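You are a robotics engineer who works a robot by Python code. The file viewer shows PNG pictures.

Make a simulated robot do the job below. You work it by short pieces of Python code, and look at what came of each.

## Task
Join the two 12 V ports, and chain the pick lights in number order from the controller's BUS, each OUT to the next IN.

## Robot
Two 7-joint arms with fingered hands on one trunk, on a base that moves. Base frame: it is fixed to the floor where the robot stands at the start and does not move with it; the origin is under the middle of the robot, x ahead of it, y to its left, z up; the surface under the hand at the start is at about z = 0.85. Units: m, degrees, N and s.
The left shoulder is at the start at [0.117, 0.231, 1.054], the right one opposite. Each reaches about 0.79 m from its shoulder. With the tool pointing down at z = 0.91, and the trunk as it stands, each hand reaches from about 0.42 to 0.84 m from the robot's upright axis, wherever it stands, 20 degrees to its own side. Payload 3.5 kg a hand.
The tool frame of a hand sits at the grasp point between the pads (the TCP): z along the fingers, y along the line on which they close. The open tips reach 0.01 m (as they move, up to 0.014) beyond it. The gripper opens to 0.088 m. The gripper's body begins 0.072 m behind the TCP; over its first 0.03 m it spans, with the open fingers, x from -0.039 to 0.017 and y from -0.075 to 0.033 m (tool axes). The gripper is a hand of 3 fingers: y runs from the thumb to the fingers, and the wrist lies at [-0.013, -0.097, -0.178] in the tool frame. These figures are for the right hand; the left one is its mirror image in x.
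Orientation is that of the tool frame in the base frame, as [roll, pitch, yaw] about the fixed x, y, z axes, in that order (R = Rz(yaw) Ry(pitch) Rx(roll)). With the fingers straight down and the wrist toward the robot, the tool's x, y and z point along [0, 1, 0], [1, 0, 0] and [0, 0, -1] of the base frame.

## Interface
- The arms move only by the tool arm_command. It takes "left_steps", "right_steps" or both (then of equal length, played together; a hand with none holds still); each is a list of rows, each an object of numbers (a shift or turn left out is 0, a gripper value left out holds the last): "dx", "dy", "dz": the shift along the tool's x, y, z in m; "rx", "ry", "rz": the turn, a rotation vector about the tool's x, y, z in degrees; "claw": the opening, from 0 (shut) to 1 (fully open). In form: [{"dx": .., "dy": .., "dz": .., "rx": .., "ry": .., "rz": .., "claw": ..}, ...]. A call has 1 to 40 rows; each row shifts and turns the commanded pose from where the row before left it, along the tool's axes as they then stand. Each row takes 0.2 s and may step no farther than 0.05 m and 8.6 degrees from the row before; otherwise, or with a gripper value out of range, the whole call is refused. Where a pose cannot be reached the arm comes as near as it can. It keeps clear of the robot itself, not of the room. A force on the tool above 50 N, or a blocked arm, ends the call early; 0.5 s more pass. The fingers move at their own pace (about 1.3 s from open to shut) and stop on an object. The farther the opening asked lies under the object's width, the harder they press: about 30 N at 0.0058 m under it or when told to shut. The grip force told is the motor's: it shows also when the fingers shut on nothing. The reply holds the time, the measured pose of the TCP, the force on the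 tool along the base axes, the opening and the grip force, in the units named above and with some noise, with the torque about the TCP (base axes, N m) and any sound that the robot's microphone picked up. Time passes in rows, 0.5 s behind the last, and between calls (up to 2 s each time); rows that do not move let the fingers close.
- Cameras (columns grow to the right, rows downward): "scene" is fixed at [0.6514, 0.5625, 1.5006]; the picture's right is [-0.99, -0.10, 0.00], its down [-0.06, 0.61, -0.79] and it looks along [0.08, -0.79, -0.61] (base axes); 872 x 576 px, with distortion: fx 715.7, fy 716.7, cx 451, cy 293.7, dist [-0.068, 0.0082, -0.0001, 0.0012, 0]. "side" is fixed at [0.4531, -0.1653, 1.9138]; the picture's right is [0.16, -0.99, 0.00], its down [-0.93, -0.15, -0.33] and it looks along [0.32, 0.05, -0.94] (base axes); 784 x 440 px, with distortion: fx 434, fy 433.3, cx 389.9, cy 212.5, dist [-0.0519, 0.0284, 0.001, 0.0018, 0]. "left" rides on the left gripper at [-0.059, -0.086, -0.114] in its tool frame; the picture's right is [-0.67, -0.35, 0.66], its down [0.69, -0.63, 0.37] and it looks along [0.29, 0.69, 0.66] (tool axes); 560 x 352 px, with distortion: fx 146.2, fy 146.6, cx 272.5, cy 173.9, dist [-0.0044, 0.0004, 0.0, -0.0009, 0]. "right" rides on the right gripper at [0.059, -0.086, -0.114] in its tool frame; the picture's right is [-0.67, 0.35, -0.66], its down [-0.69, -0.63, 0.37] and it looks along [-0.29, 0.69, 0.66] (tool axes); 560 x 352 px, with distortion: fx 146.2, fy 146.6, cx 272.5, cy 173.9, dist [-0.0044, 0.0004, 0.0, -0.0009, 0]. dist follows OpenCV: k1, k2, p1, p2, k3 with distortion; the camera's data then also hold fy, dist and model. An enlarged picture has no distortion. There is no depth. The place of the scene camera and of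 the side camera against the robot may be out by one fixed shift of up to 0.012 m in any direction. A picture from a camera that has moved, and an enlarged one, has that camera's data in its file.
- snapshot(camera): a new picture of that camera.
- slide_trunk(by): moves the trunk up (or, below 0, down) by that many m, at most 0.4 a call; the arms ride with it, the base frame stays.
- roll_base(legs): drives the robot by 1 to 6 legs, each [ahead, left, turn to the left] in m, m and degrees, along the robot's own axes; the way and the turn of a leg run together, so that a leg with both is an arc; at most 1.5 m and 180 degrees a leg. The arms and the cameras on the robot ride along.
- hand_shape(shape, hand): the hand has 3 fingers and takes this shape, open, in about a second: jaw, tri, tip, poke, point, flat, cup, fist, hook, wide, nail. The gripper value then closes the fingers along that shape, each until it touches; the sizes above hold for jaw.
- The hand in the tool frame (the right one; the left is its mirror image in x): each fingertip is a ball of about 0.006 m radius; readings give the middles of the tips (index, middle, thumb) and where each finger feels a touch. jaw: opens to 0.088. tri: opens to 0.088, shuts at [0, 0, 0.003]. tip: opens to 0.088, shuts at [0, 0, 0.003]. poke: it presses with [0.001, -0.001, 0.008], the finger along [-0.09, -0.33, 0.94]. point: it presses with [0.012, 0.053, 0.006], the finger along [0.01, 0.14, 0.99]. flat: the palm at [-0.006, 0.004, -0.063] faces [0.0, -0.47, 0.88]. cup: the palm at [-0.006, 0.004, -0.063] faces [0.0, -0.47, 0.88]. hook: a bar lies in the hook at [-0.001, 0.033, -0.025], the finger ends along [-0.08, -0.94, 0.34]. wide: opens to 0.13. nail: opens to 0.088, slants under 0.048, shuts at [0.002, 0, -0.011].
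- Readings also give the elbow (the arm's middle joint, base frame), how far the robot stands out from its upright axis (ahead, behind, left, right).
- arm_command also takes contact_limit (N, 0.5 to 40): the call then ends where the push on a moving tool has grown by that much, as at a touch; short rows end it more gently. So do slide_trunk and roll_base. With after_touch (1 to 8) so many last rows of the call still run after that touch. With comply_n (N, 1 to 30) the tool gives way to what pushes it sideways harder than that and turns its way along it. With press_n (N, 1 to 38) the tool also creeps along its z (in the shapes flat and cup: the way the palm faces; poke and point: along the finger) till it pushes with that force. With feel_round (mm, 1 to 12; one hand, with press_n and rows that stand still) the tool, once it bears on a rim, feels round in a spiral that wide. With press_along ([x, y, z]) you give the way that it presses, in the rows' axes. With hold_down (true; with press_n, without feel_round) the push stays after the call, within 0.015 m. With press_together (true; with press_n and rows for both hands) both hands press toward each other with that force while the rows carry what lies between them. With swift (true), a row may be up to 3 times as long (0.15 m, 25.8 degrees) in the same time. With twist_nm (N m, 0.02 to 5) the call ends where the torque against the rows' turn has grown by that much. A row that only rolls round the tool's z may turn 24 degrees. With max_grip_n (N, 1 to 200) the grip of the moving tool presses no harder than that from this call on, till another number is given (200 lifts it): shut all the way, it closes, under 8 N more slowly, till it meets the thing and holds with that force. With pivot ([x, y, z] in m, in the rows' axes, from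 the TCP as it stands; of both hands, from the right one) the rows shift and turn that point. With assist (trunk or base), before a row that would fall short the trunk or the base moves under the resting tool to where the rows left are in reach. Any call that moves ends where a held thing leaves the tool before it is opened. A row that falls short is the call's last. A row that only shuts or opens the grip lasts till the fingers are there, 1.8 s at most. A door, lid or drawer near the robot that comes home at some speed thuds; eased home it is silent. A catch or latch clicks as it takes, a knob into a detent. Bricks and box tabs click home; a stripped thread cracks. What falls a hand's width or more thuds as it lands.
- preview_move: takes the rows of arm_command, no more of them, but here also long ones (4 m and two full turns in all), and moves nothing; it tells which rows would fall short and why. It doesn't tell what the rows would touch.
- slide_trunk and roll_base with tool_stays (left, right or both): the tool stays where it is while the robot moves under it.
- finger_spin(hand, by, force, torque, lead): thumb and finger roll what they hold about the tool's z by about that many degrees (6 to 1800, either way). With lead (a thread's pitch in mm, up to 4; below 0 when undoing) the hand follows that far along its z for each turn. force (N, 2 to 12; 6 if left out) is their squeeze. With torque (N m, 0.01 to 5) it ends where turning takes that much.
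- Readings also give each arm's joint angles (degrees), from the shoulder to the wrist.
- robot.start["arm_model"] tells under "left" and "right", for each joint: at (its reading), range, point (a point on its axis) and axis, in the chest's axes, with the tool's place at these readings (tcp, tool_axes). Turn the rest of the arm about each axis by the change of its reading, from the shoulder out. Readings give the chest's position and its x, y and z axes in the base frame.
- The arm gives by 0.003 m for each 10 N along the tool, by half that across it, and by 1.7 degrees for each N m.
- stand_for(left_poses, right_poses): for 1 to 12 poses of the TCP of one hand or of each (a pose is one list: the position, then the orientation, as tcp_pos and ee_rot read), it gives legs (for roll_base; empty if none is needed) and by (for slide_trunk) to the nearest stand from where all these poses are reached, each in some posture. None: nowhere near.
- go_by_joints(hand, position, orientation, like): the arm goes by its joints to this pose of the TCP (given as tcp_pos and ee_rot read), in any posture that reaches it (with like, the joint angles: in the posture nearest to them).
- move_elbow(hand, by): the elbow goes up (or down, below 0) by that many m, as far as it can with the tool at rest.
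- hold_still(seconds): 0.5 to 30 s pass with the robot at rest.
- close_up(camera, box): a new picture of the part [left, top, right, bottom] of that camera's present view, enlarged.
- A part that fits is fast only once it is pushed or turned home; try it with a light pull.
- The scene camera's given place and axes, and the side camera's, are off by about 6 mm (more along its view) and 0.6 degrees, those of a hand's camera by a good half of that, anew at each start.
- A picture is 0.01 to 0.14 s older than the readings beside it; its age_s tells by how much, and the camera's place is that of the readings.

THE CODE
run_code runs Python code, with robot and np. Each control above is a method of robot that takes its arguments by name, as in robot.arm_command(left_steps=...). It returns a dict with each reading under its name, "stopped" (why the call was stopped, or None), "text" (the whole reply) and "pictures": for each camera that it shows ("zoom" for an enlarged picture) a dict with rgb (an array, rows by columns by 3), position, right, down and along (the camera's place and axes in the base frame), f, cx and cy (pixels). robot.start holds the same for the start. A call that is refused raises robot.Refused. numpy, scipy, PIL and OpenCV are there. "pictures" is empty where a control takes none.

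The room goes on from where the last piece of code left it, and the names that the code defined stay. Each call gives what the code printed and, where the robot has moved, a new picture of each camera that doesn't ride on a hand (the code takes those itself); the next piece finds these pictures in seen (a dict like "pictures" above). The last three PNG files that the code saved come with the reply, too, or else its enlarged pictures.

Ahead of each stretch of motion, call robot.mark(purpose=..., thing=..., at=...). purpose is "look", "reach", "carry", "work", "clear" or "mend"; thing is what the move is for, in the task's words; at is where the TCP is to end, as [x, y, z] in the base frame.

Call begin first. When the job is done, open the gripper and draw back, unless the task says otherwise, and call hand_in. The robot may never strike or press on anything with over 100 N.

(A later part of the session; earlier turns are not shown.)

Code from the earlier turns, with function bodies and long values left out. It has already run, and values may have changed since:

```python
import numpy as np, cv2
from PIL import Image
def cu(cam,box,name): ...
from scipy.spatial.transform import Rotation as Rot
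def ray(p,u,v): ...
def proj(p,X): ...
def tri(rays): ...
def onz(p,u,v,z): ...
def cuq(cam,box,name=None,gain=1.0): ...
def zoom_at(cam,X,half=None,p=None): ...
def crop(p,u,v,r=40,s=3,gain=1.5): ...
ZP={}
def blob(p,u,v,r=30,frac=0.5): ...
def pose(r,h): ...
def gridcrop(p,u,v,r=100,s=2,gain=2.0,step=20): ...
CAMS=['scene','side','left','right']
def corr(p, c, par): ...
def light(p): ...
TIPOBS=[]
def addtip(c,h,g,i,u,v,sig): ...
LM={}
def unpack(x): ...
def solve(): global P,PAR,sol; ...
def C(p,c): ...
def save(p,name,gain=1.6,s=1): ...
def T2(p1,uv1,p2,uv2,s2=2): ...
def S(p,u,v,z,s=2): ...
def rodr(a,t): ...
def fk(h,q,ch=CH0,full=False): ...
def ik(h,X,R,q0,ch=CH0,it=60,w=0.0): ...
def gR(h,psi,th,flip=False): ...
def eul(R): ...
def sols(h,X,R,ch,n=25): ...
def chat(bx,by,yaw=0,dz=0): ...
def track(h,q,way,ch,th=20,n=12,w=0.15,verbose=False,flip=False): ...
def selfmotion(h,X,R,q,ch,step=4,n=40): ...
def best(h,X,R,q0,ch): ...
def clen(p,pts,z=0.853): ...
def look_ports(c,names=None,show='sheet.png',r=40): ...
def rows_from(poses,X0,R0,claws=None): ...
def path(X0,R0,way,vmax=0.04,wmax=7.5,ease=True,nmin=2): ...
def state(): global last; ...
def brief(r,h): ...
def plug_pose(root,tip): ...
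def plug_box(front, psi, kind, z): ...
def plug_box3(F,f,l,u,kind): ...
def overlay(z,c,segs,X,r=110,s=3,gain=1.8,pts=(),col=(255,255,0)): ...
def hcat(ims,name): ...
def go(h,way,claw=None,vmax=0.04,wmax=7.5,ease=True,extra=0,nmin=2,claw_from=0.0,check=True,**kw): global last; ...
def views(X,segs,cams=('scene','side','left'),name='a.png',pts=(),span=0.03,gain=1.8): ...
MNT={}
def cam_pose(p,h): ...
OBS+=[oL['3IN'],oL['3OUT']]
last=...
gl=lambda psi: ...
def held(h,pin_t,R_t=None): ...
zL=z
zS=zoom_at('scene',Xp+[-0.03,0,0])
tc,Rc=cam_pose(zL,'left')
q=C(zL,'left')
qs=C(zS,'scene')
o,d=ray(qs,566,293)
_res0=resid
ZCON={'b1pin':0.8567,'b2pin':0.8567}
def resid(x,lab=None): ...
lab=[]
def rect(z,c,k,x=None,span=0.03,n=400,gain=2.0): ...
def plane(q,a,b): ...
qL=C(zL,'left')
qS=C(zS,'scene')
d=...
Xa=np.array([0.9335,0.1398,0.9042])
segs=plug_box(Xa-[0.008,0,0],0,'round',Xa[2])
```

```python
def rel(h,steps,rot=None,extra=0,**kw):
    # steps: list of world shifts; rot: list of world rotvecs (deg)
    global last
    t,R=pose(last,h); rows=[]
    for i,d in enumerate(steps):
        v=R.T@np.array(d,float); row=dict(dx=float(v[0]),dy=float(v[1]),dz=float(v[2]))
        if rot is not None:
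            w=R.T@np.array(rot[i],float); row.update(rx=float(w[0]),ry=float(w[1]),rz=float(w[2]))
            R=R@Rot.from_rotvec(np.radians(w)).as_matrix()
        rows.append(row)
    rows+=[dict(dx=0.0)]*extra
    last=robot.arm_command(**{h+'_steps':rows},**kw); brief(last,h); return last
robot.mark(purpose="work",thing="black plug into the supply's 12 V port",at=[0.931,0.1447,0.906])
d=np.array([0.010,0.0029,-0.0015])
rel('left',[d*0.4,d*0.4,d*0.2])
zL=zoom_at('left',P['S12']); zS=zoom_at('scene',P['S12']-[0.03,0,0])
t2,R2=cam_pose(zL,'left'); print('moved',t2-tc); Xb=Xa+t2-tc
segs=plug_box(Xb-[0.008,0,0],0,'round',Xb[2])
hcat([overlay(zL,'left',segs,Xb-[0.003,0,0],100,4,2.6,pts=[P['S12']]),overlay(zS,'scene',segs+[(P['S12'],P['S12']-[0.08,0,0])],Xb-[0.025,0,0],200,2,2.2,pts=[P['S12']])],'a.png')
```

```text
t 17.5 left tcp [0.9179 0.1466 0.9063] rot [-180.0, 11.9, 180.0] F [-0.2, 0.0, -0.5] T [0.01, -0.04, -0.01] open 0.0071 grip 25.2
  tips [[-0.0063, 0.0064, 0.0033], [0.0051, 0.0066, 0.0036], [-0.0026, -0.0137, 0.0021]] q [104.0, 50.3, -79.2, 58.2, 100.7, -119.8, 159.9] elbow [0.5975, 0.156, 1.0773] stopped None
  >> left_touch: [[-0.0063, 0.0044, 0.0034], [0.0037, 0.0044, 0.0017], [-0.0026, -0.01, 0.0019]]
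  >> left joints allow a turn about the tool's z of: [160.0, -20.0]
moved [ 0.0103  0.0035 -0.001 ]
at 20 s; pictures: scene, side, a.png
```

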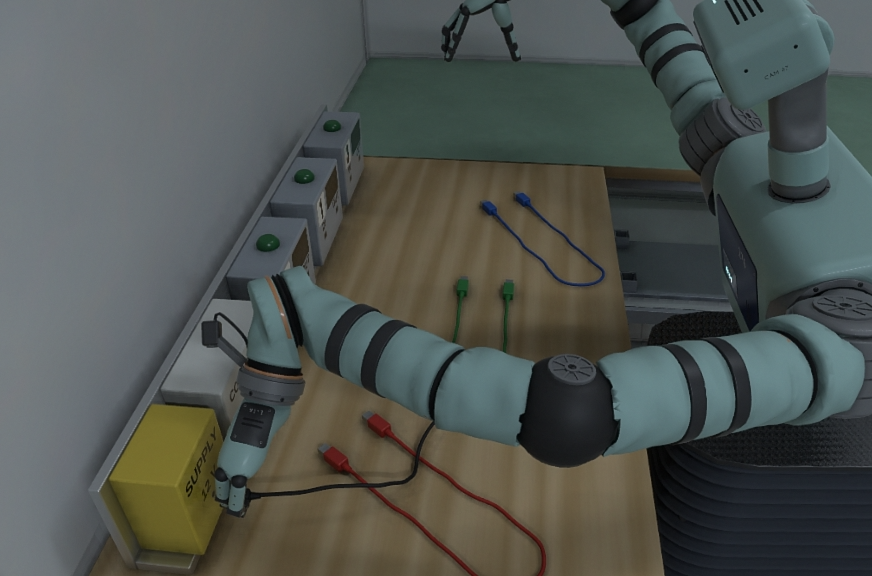

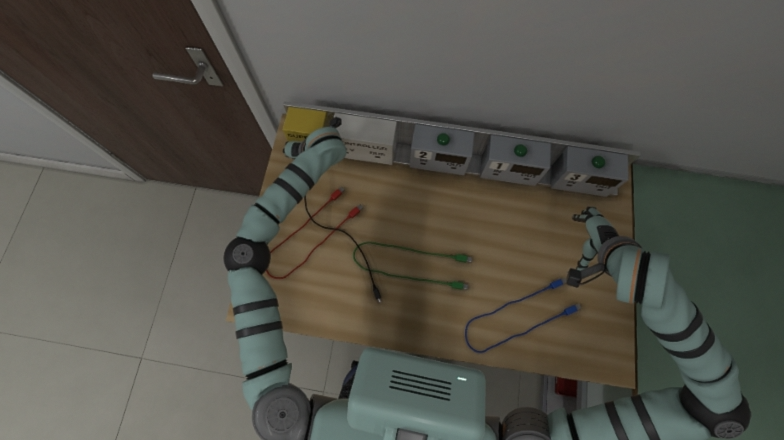

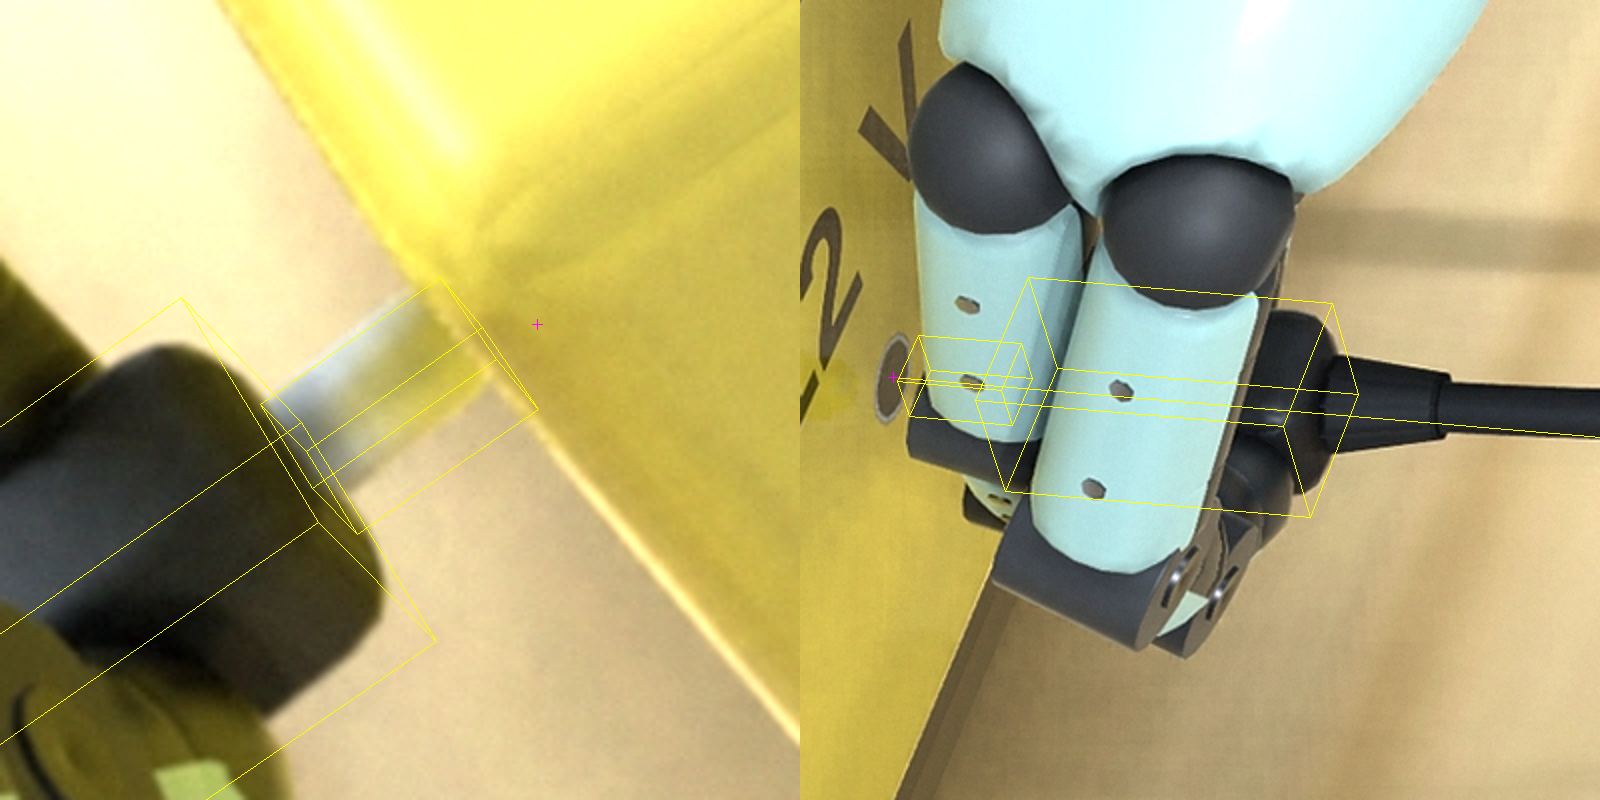

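```python
rel('left',[[0.002,-0.0003,0]]+[[0.002,0,0]]*5,contact_limit=6)
def check(h,k,kind='round',cams=None,name='a.png',back=0.003):
    global zH,zS
    zH=zoom_at(h,P[k]); zS=zoom_at('scene',P[k]-[0.025,0,0])
    segs=plug_box(P[k],0,kind,P[k][2])[:12]
    ims=[overlay(zH,h,segs,P[k]-[0.008,0,0],130,3,2.4,pts=[P[k]]),overlay(zS,'scene',segs+[(P[k],P[k]-[0.08,0,0])],P[k]-[0.025,0,0],195,2,2.2,pts=[P[k]])]
    hcat(ims,name); print('tcp by cam',cam_pose(zH,h)[0])
check('left','S12')
```

```text
t 22.3 left tcp [0.9268 0.1469 0.9061] rot [179.9, 12.0, -180.0] F [-3.5, 2.4, -0.2] T [-0.04, 0.0, 0.04] open 0.0059 grip 24.9
  tips [[-0.005, 0.008, 0.0038], [0.0078, 0.0095, 0.0041], [0.001, -0.0116, 0.0018]] q [104.1, 47.9, -78.8, 53.3, 99.0, -118.2, 156.8] elbow [0.6008, 0.1438, 1.0754] stopped stopped in row 6 (left hand): the force on the tool changed by as much as was asked; the commanded pose now lies on the row's line, as far along as the tool got
  >> left_touch: [[-0.0052, 0.005, 0.0027], [0.0084, 0.0065, 0.0031], [0.0009, -0.008, 0.0016]]
  >> left joints allow a turn about the tool's z of: [160.0, -20.0]
  >> stopped in row 6 (left hand): the force on the tool changed by as much as was asked; the commanded pose now lies on the row's line, as far along as the tool got
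tcp by cam [0.9262 0.1476 0.9072]
at 22 s; pictures: scene, side, a.png
```

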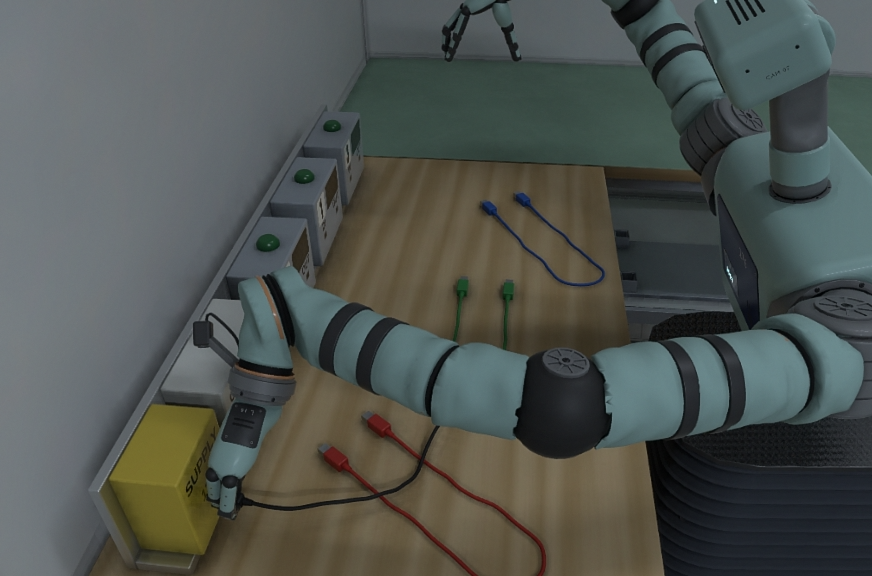

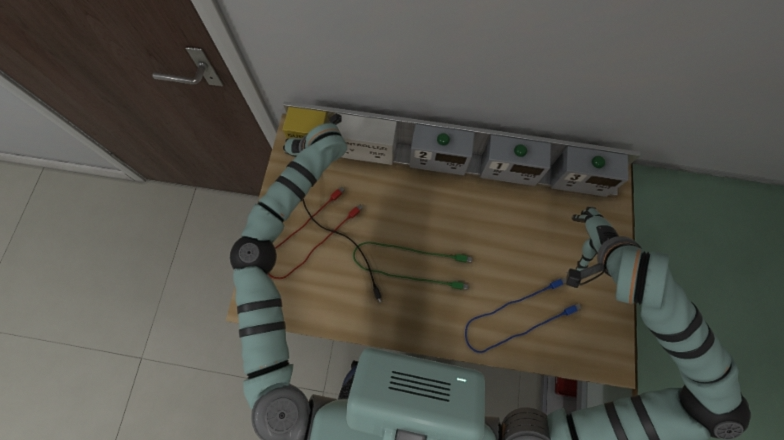

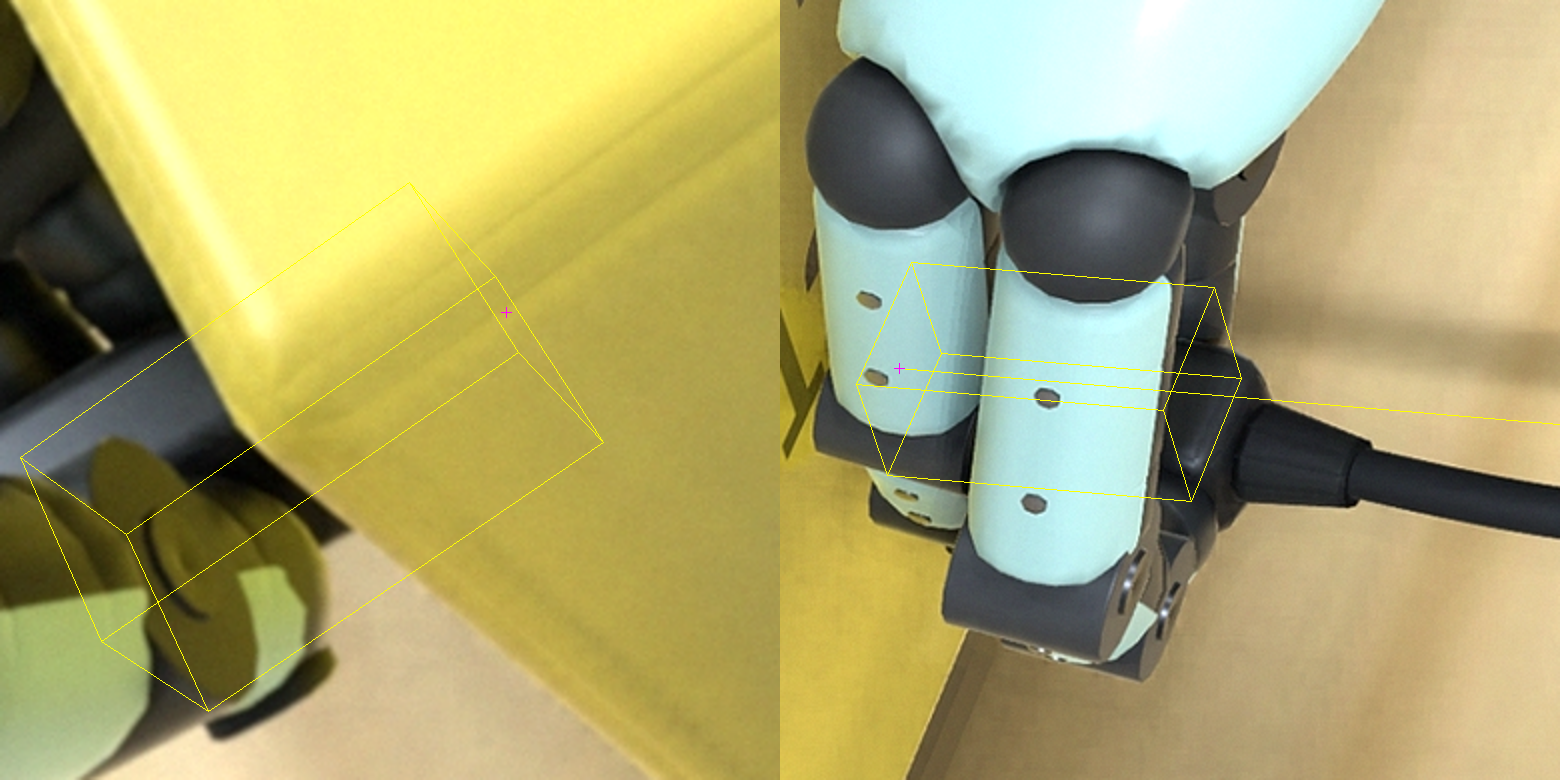

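```python
qS=C(zS,'scene'); u0,v0=np.round(proj(qS,P['S12']-[0.025,0,0])[0])
def fromov(x,y,x0,r,s,u0,v0): return (x-x0+.5)/s-.5+u0-r,(y+.5)/s-.5+v0-r
root=fromov(1358,472,780,195,2,u0,v0); rb=fromov(1250,448,780,195,2,u0,v0)
for z in(0.9045,0.9025,0.9005,0.8985):
    A_=onz(qS,*root,z);B_=onz(qS,*rb,z); d=B_-A_; d/=np.linalg.norm(d); print(z,A_,B_,'yaw',np.degrees(np.arctan2(d[1],d[0])).round(1),'pin end',A_+0.047*d)
print(P['S12'])
z=zoom_at('side',P['S12']); save(z,'b.png',1.8,1.5)
p=robot.snapshot(camera='left')['pictures']['left']
z=cuq('left',[200,130,340,240]); save(z,'a.png',2.2,2)
```

```text
0.9045 [0.902  0.1513 0.9045] [0.9123 0.1498 0.9045] yaw -8.3 pin end [0.9485 0.1445 0.9045]
0.9025 [0.9028 0.1499 0.9025] [0.9132 0.1484 0.9025] yaw -8.3 pin end [0.9493 0.1431 0.9025]
0.9005 [0.9037 0.1485 0.9005] [0.9141 0.147  0.9005] yaw -8.3 pin end [0.9502 0.1417 0.9005]
0.8985 [0.9045 0.1471 0.8985] [0.9149 0.1456 0.8985] yaw -8.3 pin end [0.951  0.1403 0.8985]
[0.9474 0.1432 0.9025]
at 22 s; pictures: b.png, a.png
```

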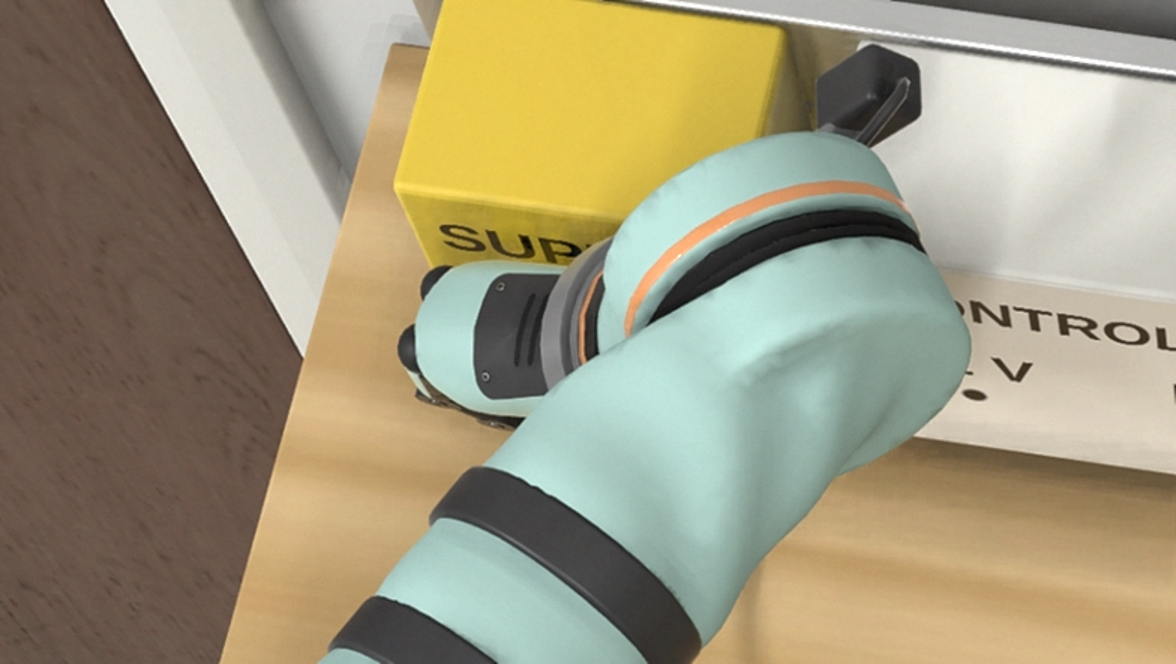

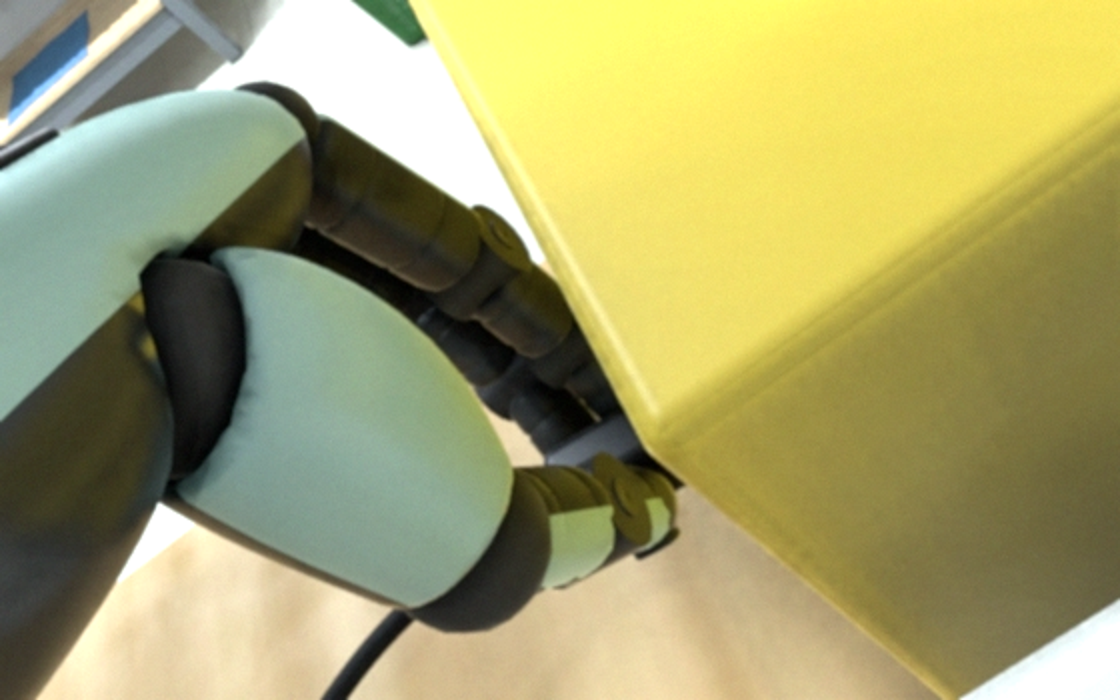

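```python
def turn_about(h,piv,rv,shift=(0,0,0),n=4,extra=0,**kw):
    t,R=pose(last,h); piv=np.array(piv,float); rv=np.array(rv,float); steps=[];prev=t
    for i in range(1,n+1):
        X=piv+Rot.from_rotvec(np.radians(rv*i/n)).apply(t-piv)+np.array(shift)*i/n; steps.append(X-prev); prev=X
    return rel(h,steps,[rv/n]*n,extra=extra,**kw)
turn_about('left',[0.949,0.1432,0.9025],[0,0,8],shift=[0.0005,0,0],n=4,extra=2)
check('left','S12')
```

```text
t 23.5 left tcp [0.9274 0.1435 0.9063] rot [179.7, 12.0, -172.3] F [-6.4, 0.9, -0.5] T [0.01, 0.04, 0.06] open 0.0058 grip 24.6
  tips [[-0.005, 0.008, 0.0038], [0.0063, 0.0085, 0.0038], [-0.0006, -0.0117, 0.0029]] q [105.3, 43.0, -79.6, 45.2, 102.3, -123.0, 163.0] elbow [0.6102, 0.1175, 1.0752] stopped None
  >> left_mean force: [-5.87, 1.32, 0.19]
  >> left_touch: [[-0.0052, 0.0051, 0.0031], [0.0071, 0.0063, 0.0033], [-0.0002, -0.0091, 0.0018]]
  >> right_mean force: [0.08, 0.21, -0.14]
  >> left joints allow a turn about the tool's z of: [170.0, -10.0]
tcp by cam [0.9271 0.1416 0.9059]
at 24 s; pictures: scene, side, a.png
```

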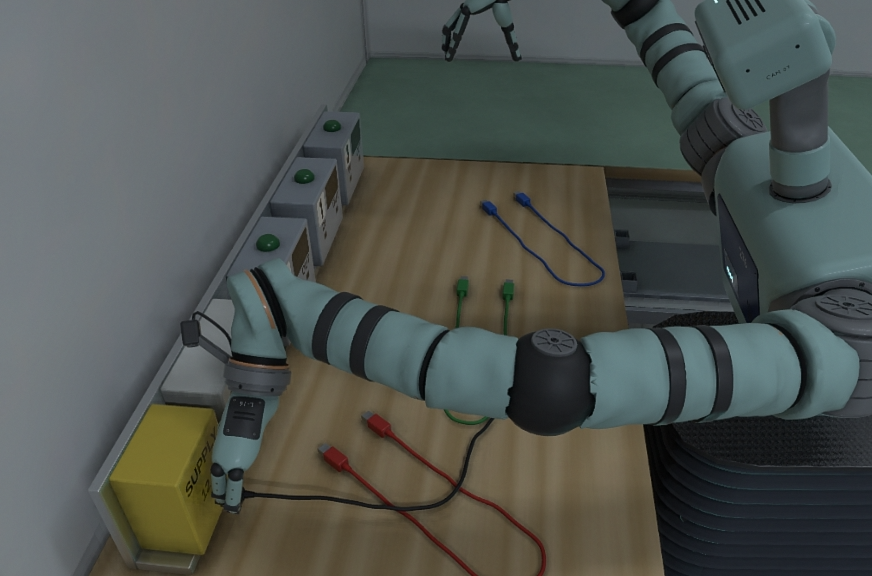

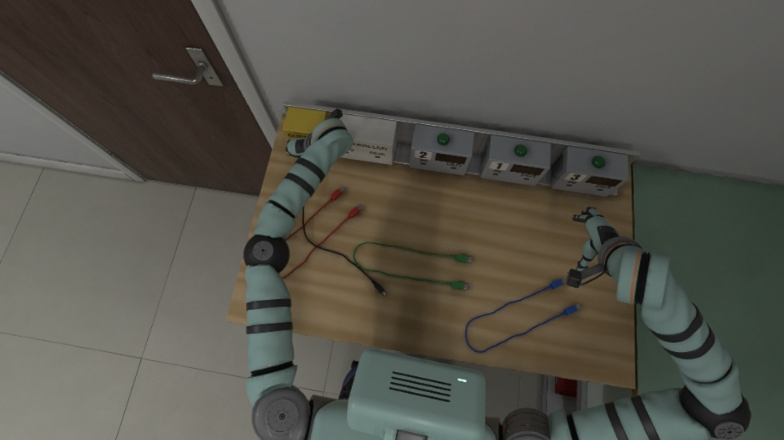

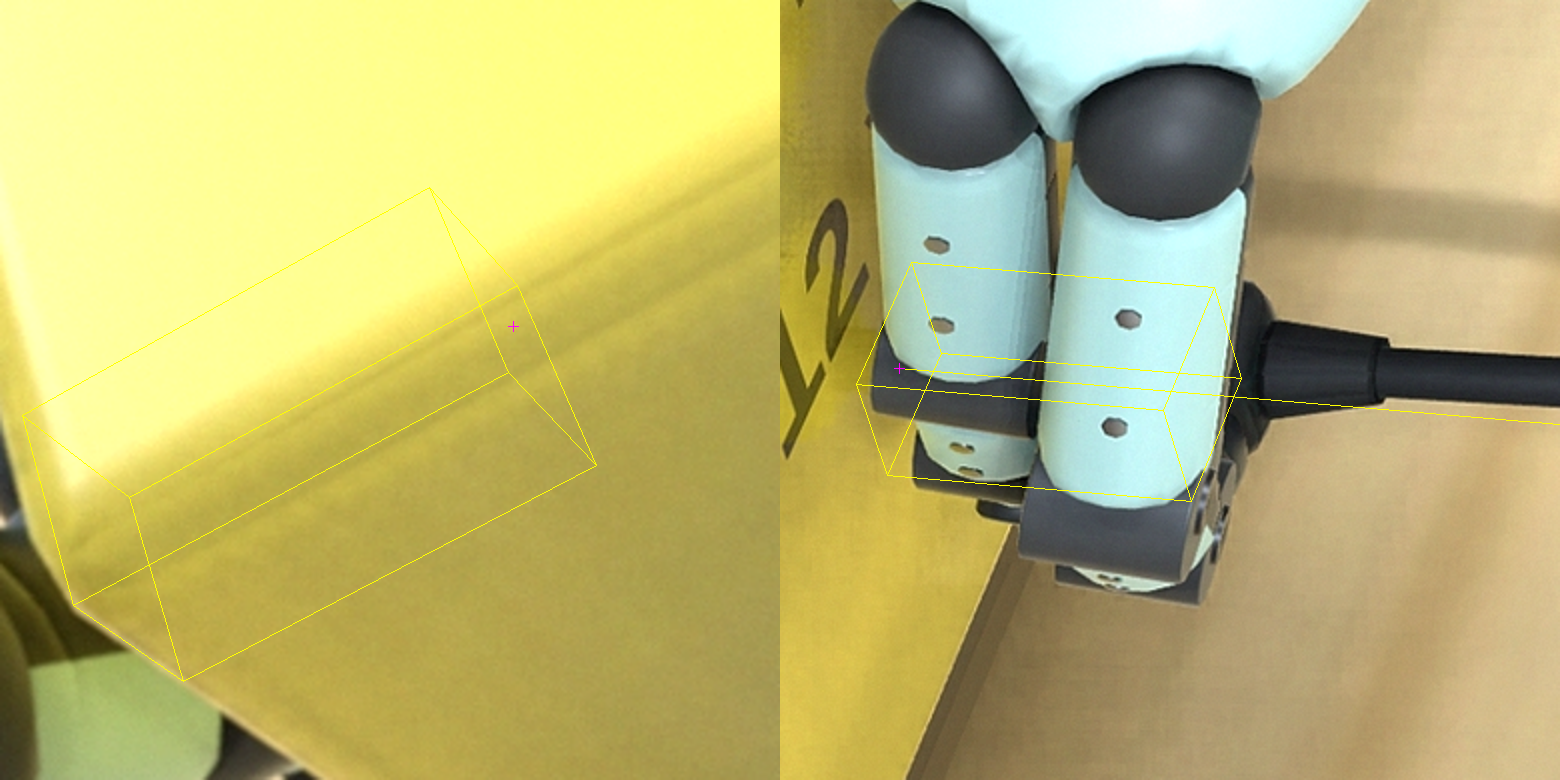

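```python
def rootpos(k,xy,xy2=None,zs_=(0.9045,0.9025,0.9005),L=0.048):
    qS=C(zS,'scene'); u0,v0=np.round(proj(qS,P[k]-[0.025,0,0])[0])
    root=fromov(*xy,780,195,2,u0,v0)
    for z in zs_:
        A_=onz(qS,*root,z)
        if xy2:
            B_=onz(qS,*fromov(*xy2,780,195,2,u0,v0),z); d=B_-A_; d/=np.linalg.norm(d); print(z,'root',A_,'yaw',np.degrees(np.arctan2(d[1],d[0])).round(1),'tip end - port',A_+L*d-P[k])
        else: print(z,A_-P[k])
rootpos('S12',(1381,371),(1268,367))
z=cuq('left',[200,130,340,240]); save(z,'a.png',2.2,2)
p=robot.snapshot(camera='right')['pictures']['right']; print(proj(C(p,'right'),P['S12']))
z=cuq('side',[270,180,420,320]); save(z,'b.png',1.8,1.5)
```

```text
0.9045 root [0.9035 0.1407 0.9045] yaw 3.2 tip end - port [0.004  0.0002 0.002 ]
0.9025 root [0.9043 0.1392 0.9025] yaw 3.2 tip end - port [ 0.0048 -0.0012  0.    ]
0.9005 root [0.9051 0.1378 0.9005] yaw 3.2 tip end - port [ 0.0056 -0.0027 -0.002 ]
[[ 63.5236 -25.0023]]
at 24 s; pictures: a.png, b.png
```

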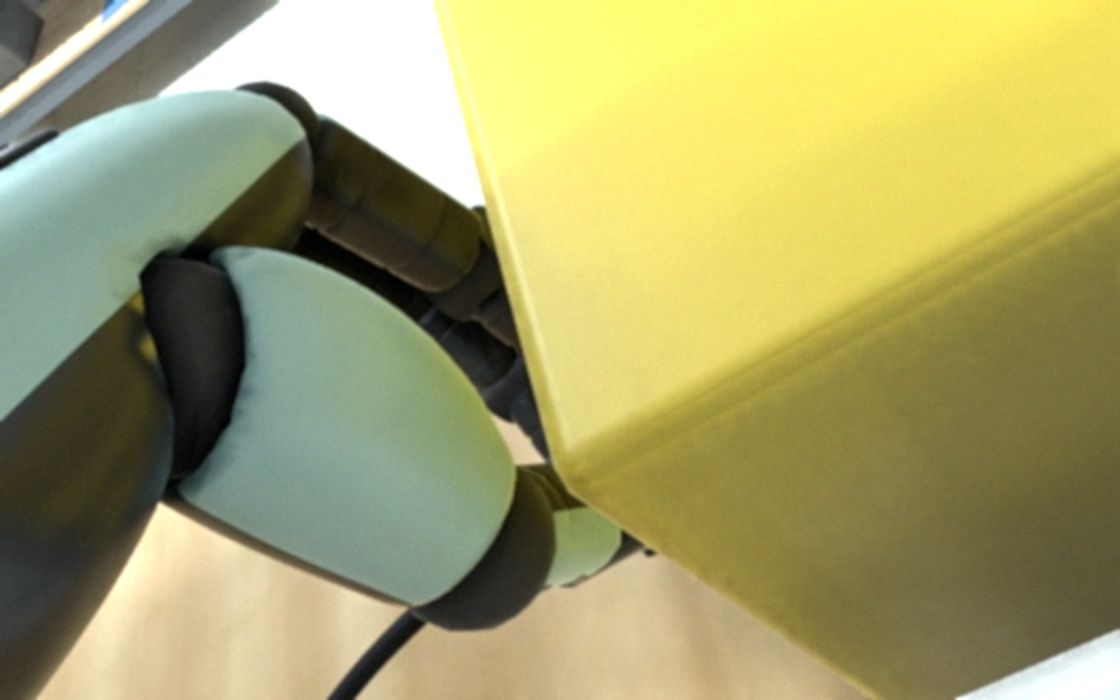

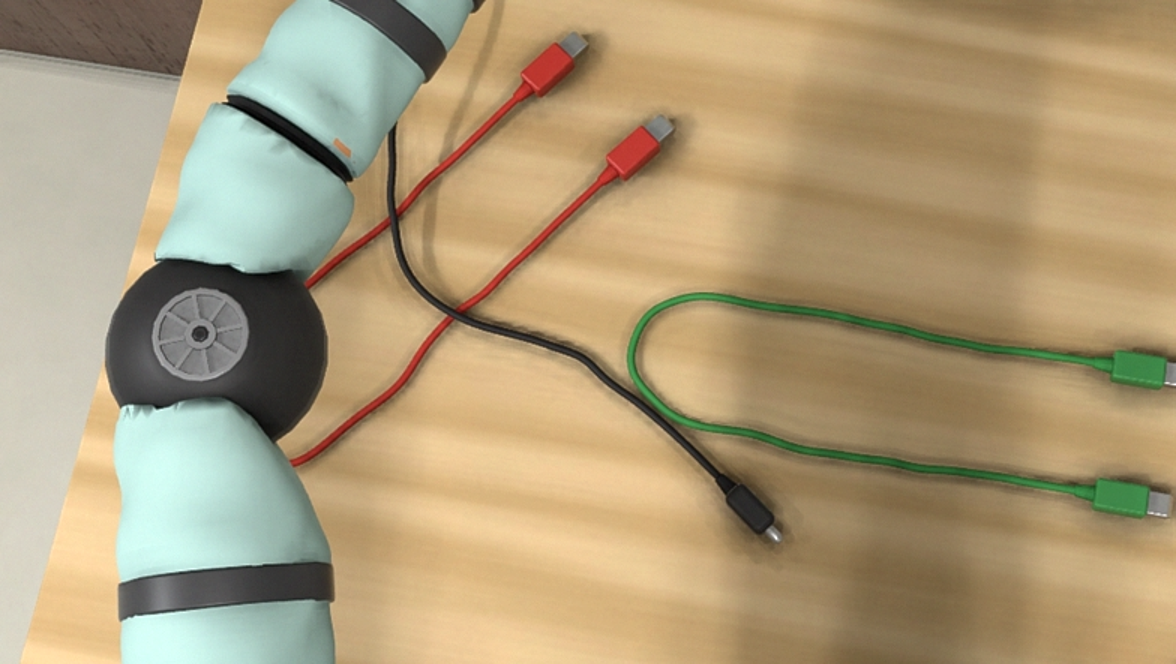

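```python
rel('left',[[0.0015,0.0003,0]]*6,contact_limit=12)
check('left','S12')
```

```text
t 25.8 left tcp [0.935  0.1433 0.9078] rot [179.7, 11.8, -172.5] F [-12.7, -0.5, -0.8] T [-0.02, 0.03, -0.09] open 0.0058 grip 25.1
  tips [[-0.0049, 0.0077, 0.0036], [0.0107, 0.0093, 0.0029], [0.0017, -0.0115, 0.0017]] q [105.6, 39.9, -79.2, 38.5, 99.7, -120.3, 158.0] elbow [0.6157, 0.1042, 1.0713] stopped None
  >> left_touch: [[-0.0055, 0.0047, 0.0029], [0.0108, 0.0052, 0.0033], [0.0014, -0.0087, 0.0015]]
  >> left joints allow a turn about the tool's z of: [160.0, 0.0]
  >> heard: snap
tcp by cam [0.9356 0.1452 0.9081]
at 26 s; pictures: scene, side, a.png
```

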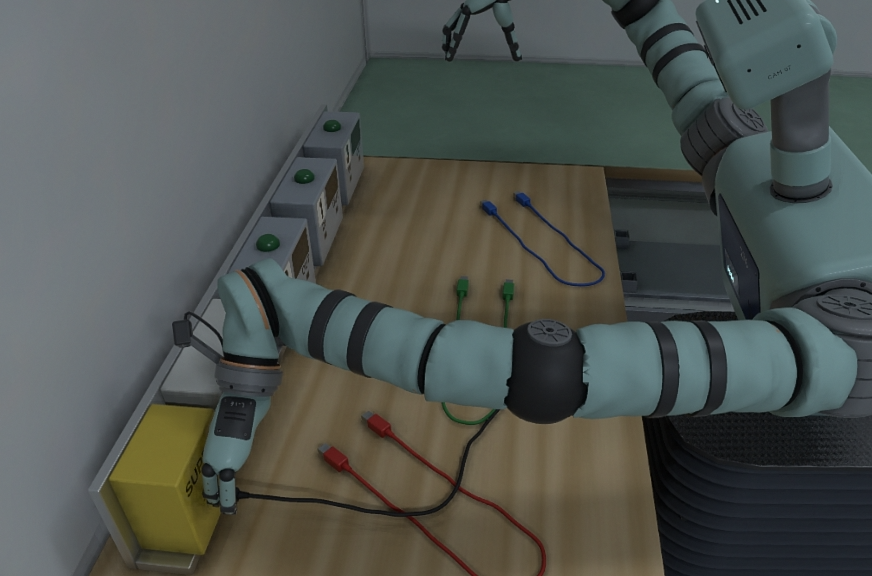

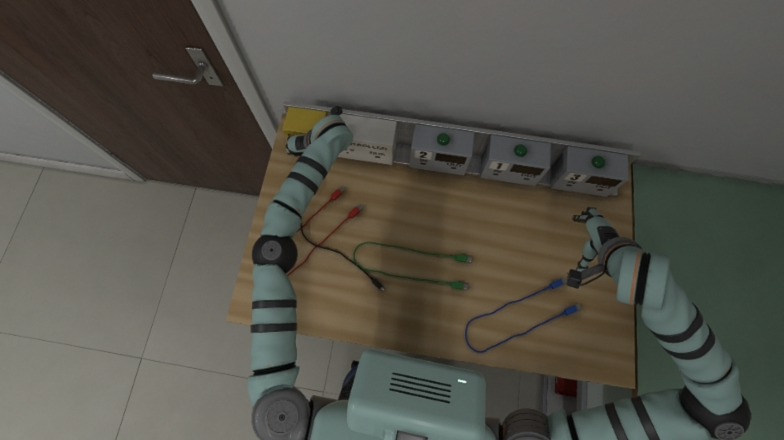

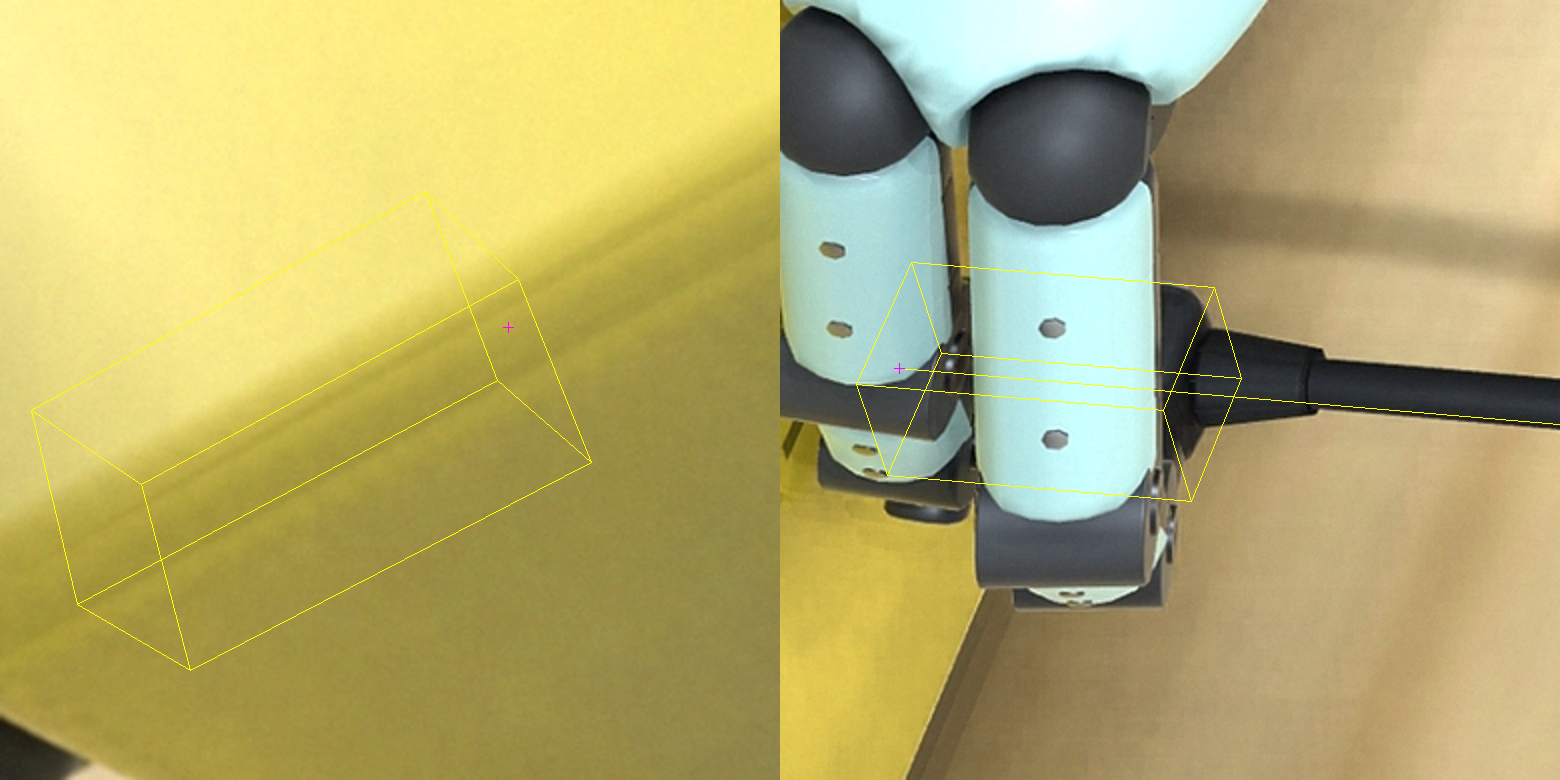

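```python
rootpos('S12',(1316,381),(1205,377))
robot.mark(purpose="work",thing="light pull on the black plug",at=[0.929,0.1433,0.907])
rel('left',[[-0.002,0,0]]*3,extra=2)
check('left','S12')
```

```text
0.9045 root [0.9089 0.1423 0.9045] yaw 3.2 tip end - port [0.0094 0.0018 0.002 ]
0.9025 root [0.9097 0.1409 0.9025] yaw 3.2 tip end - port [0.0103 0.0004 0.    ]
0.9005 root [0.9106 0.1394 0.9005] yaw 3.2 tip end - port [ 0.0111 -0.0011 -0.002 ]
t 27.2 left tcp [0.9326 0.1441 0.9055] rot [179.7, 12.0, -172.2] F [-1.0, -0.5, -1.1] T [-0.03, -0.02, -0.11] open 0.0065 grip 24.8
  tips [[-0.0061, 0.0065, 0.0027], [0.0104, 0.008, 0.0034], [-0.0006, -0.0134, 0.0018]] q [105.4, 41.8, -79.2, 42.4, 101.1, -122.1, 161.1] elbow [0.6134, 0.1152, 1.0734] stopped None
  >> left_mean force: [-0.29, -1.2, 0.82]
  >> left_touch: [[-0.0062, 0.0047, 0.0034], [0.0112, 0.005, 0.0034], [-0.0006, -0.0088, 0.0018]]
  >> right_mean force: [-0.19, -0.2, -0.24]
  >> left joints allow a turn about the tool's z of: [170.0, -10.0]
tcp by cam [0.9323 0.1443 0.9071]
at 27 s; pictures: scene, side, a.png
```

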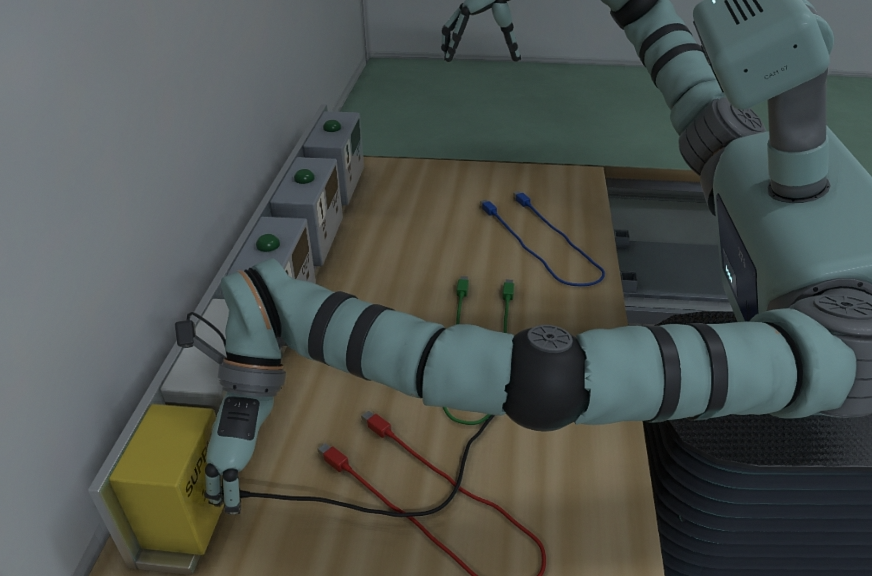

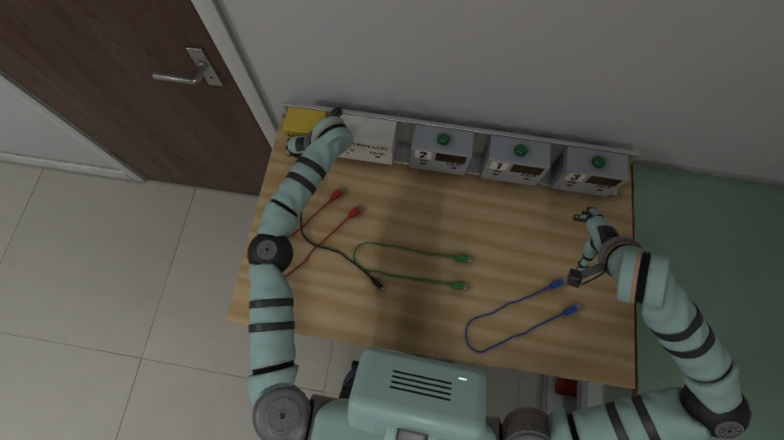

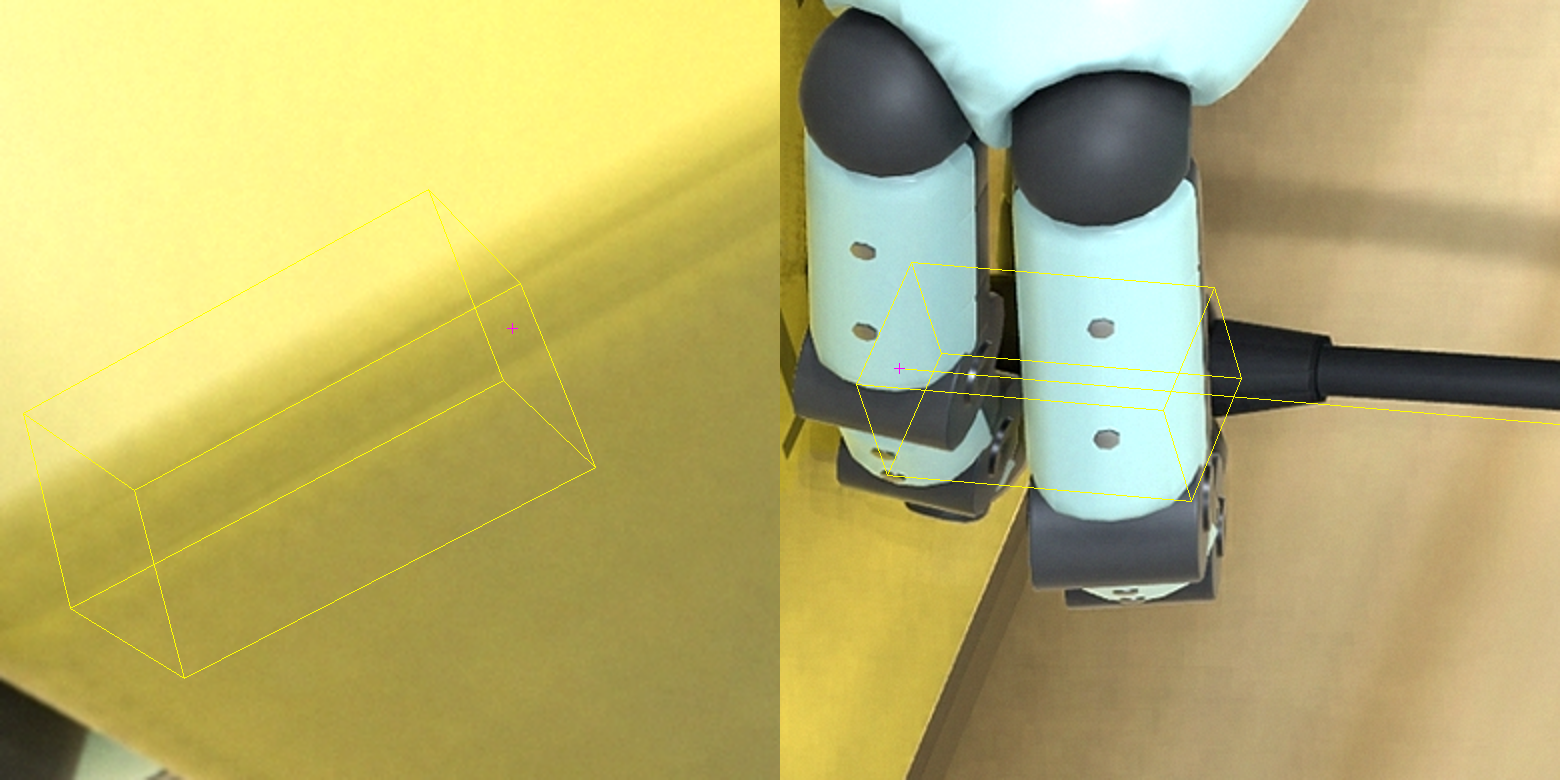

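```python
rel('left',[[-0.001,0,0]]*4,contact_limit=3)
check('left','S12')
```

```text
t 28.4 left tcp [0.9315 0.1434 0.9062] rot [179.7, 11.9, -172.2] F [2.4, -1.8, -0.7] T [0.01, -0.04, -0.07] open 0.0061 grip 24.7
  tips [[-0.0076, 0.0073, 0.003], [0.0104, 0.008, 0.0034], [-0.0017, -0.0131, 0.0026]] q [105.4, 42.3, -79.2, 43.5, 101.6, -122.7, 162.0] elbow [0.6148, 0.1166, 1.0757] stopped stopped in row 3 (left hand): the force on the tool changed by as much as was asked; the commanded pose now lies on the row's line, as far along as the tool got
  >> left_touch: [[-0.0077, 0.0043, 0.0032], [0.0112, 0.0039, 0.0028], [-0.0026, -0.0095, 0.0016]]
  >> left joints allow a turn about the tool's z of: [170.0, -10.0]
  >> stopped in row 3 (left hand): the force on the tool changed by as much as was asked; the commanded pose now lies on the row's line, as far along as the tool got
tcp by cam [0.9309 0.1432 0.9074]
at 28 s; pictures: scene, side, a.png
```

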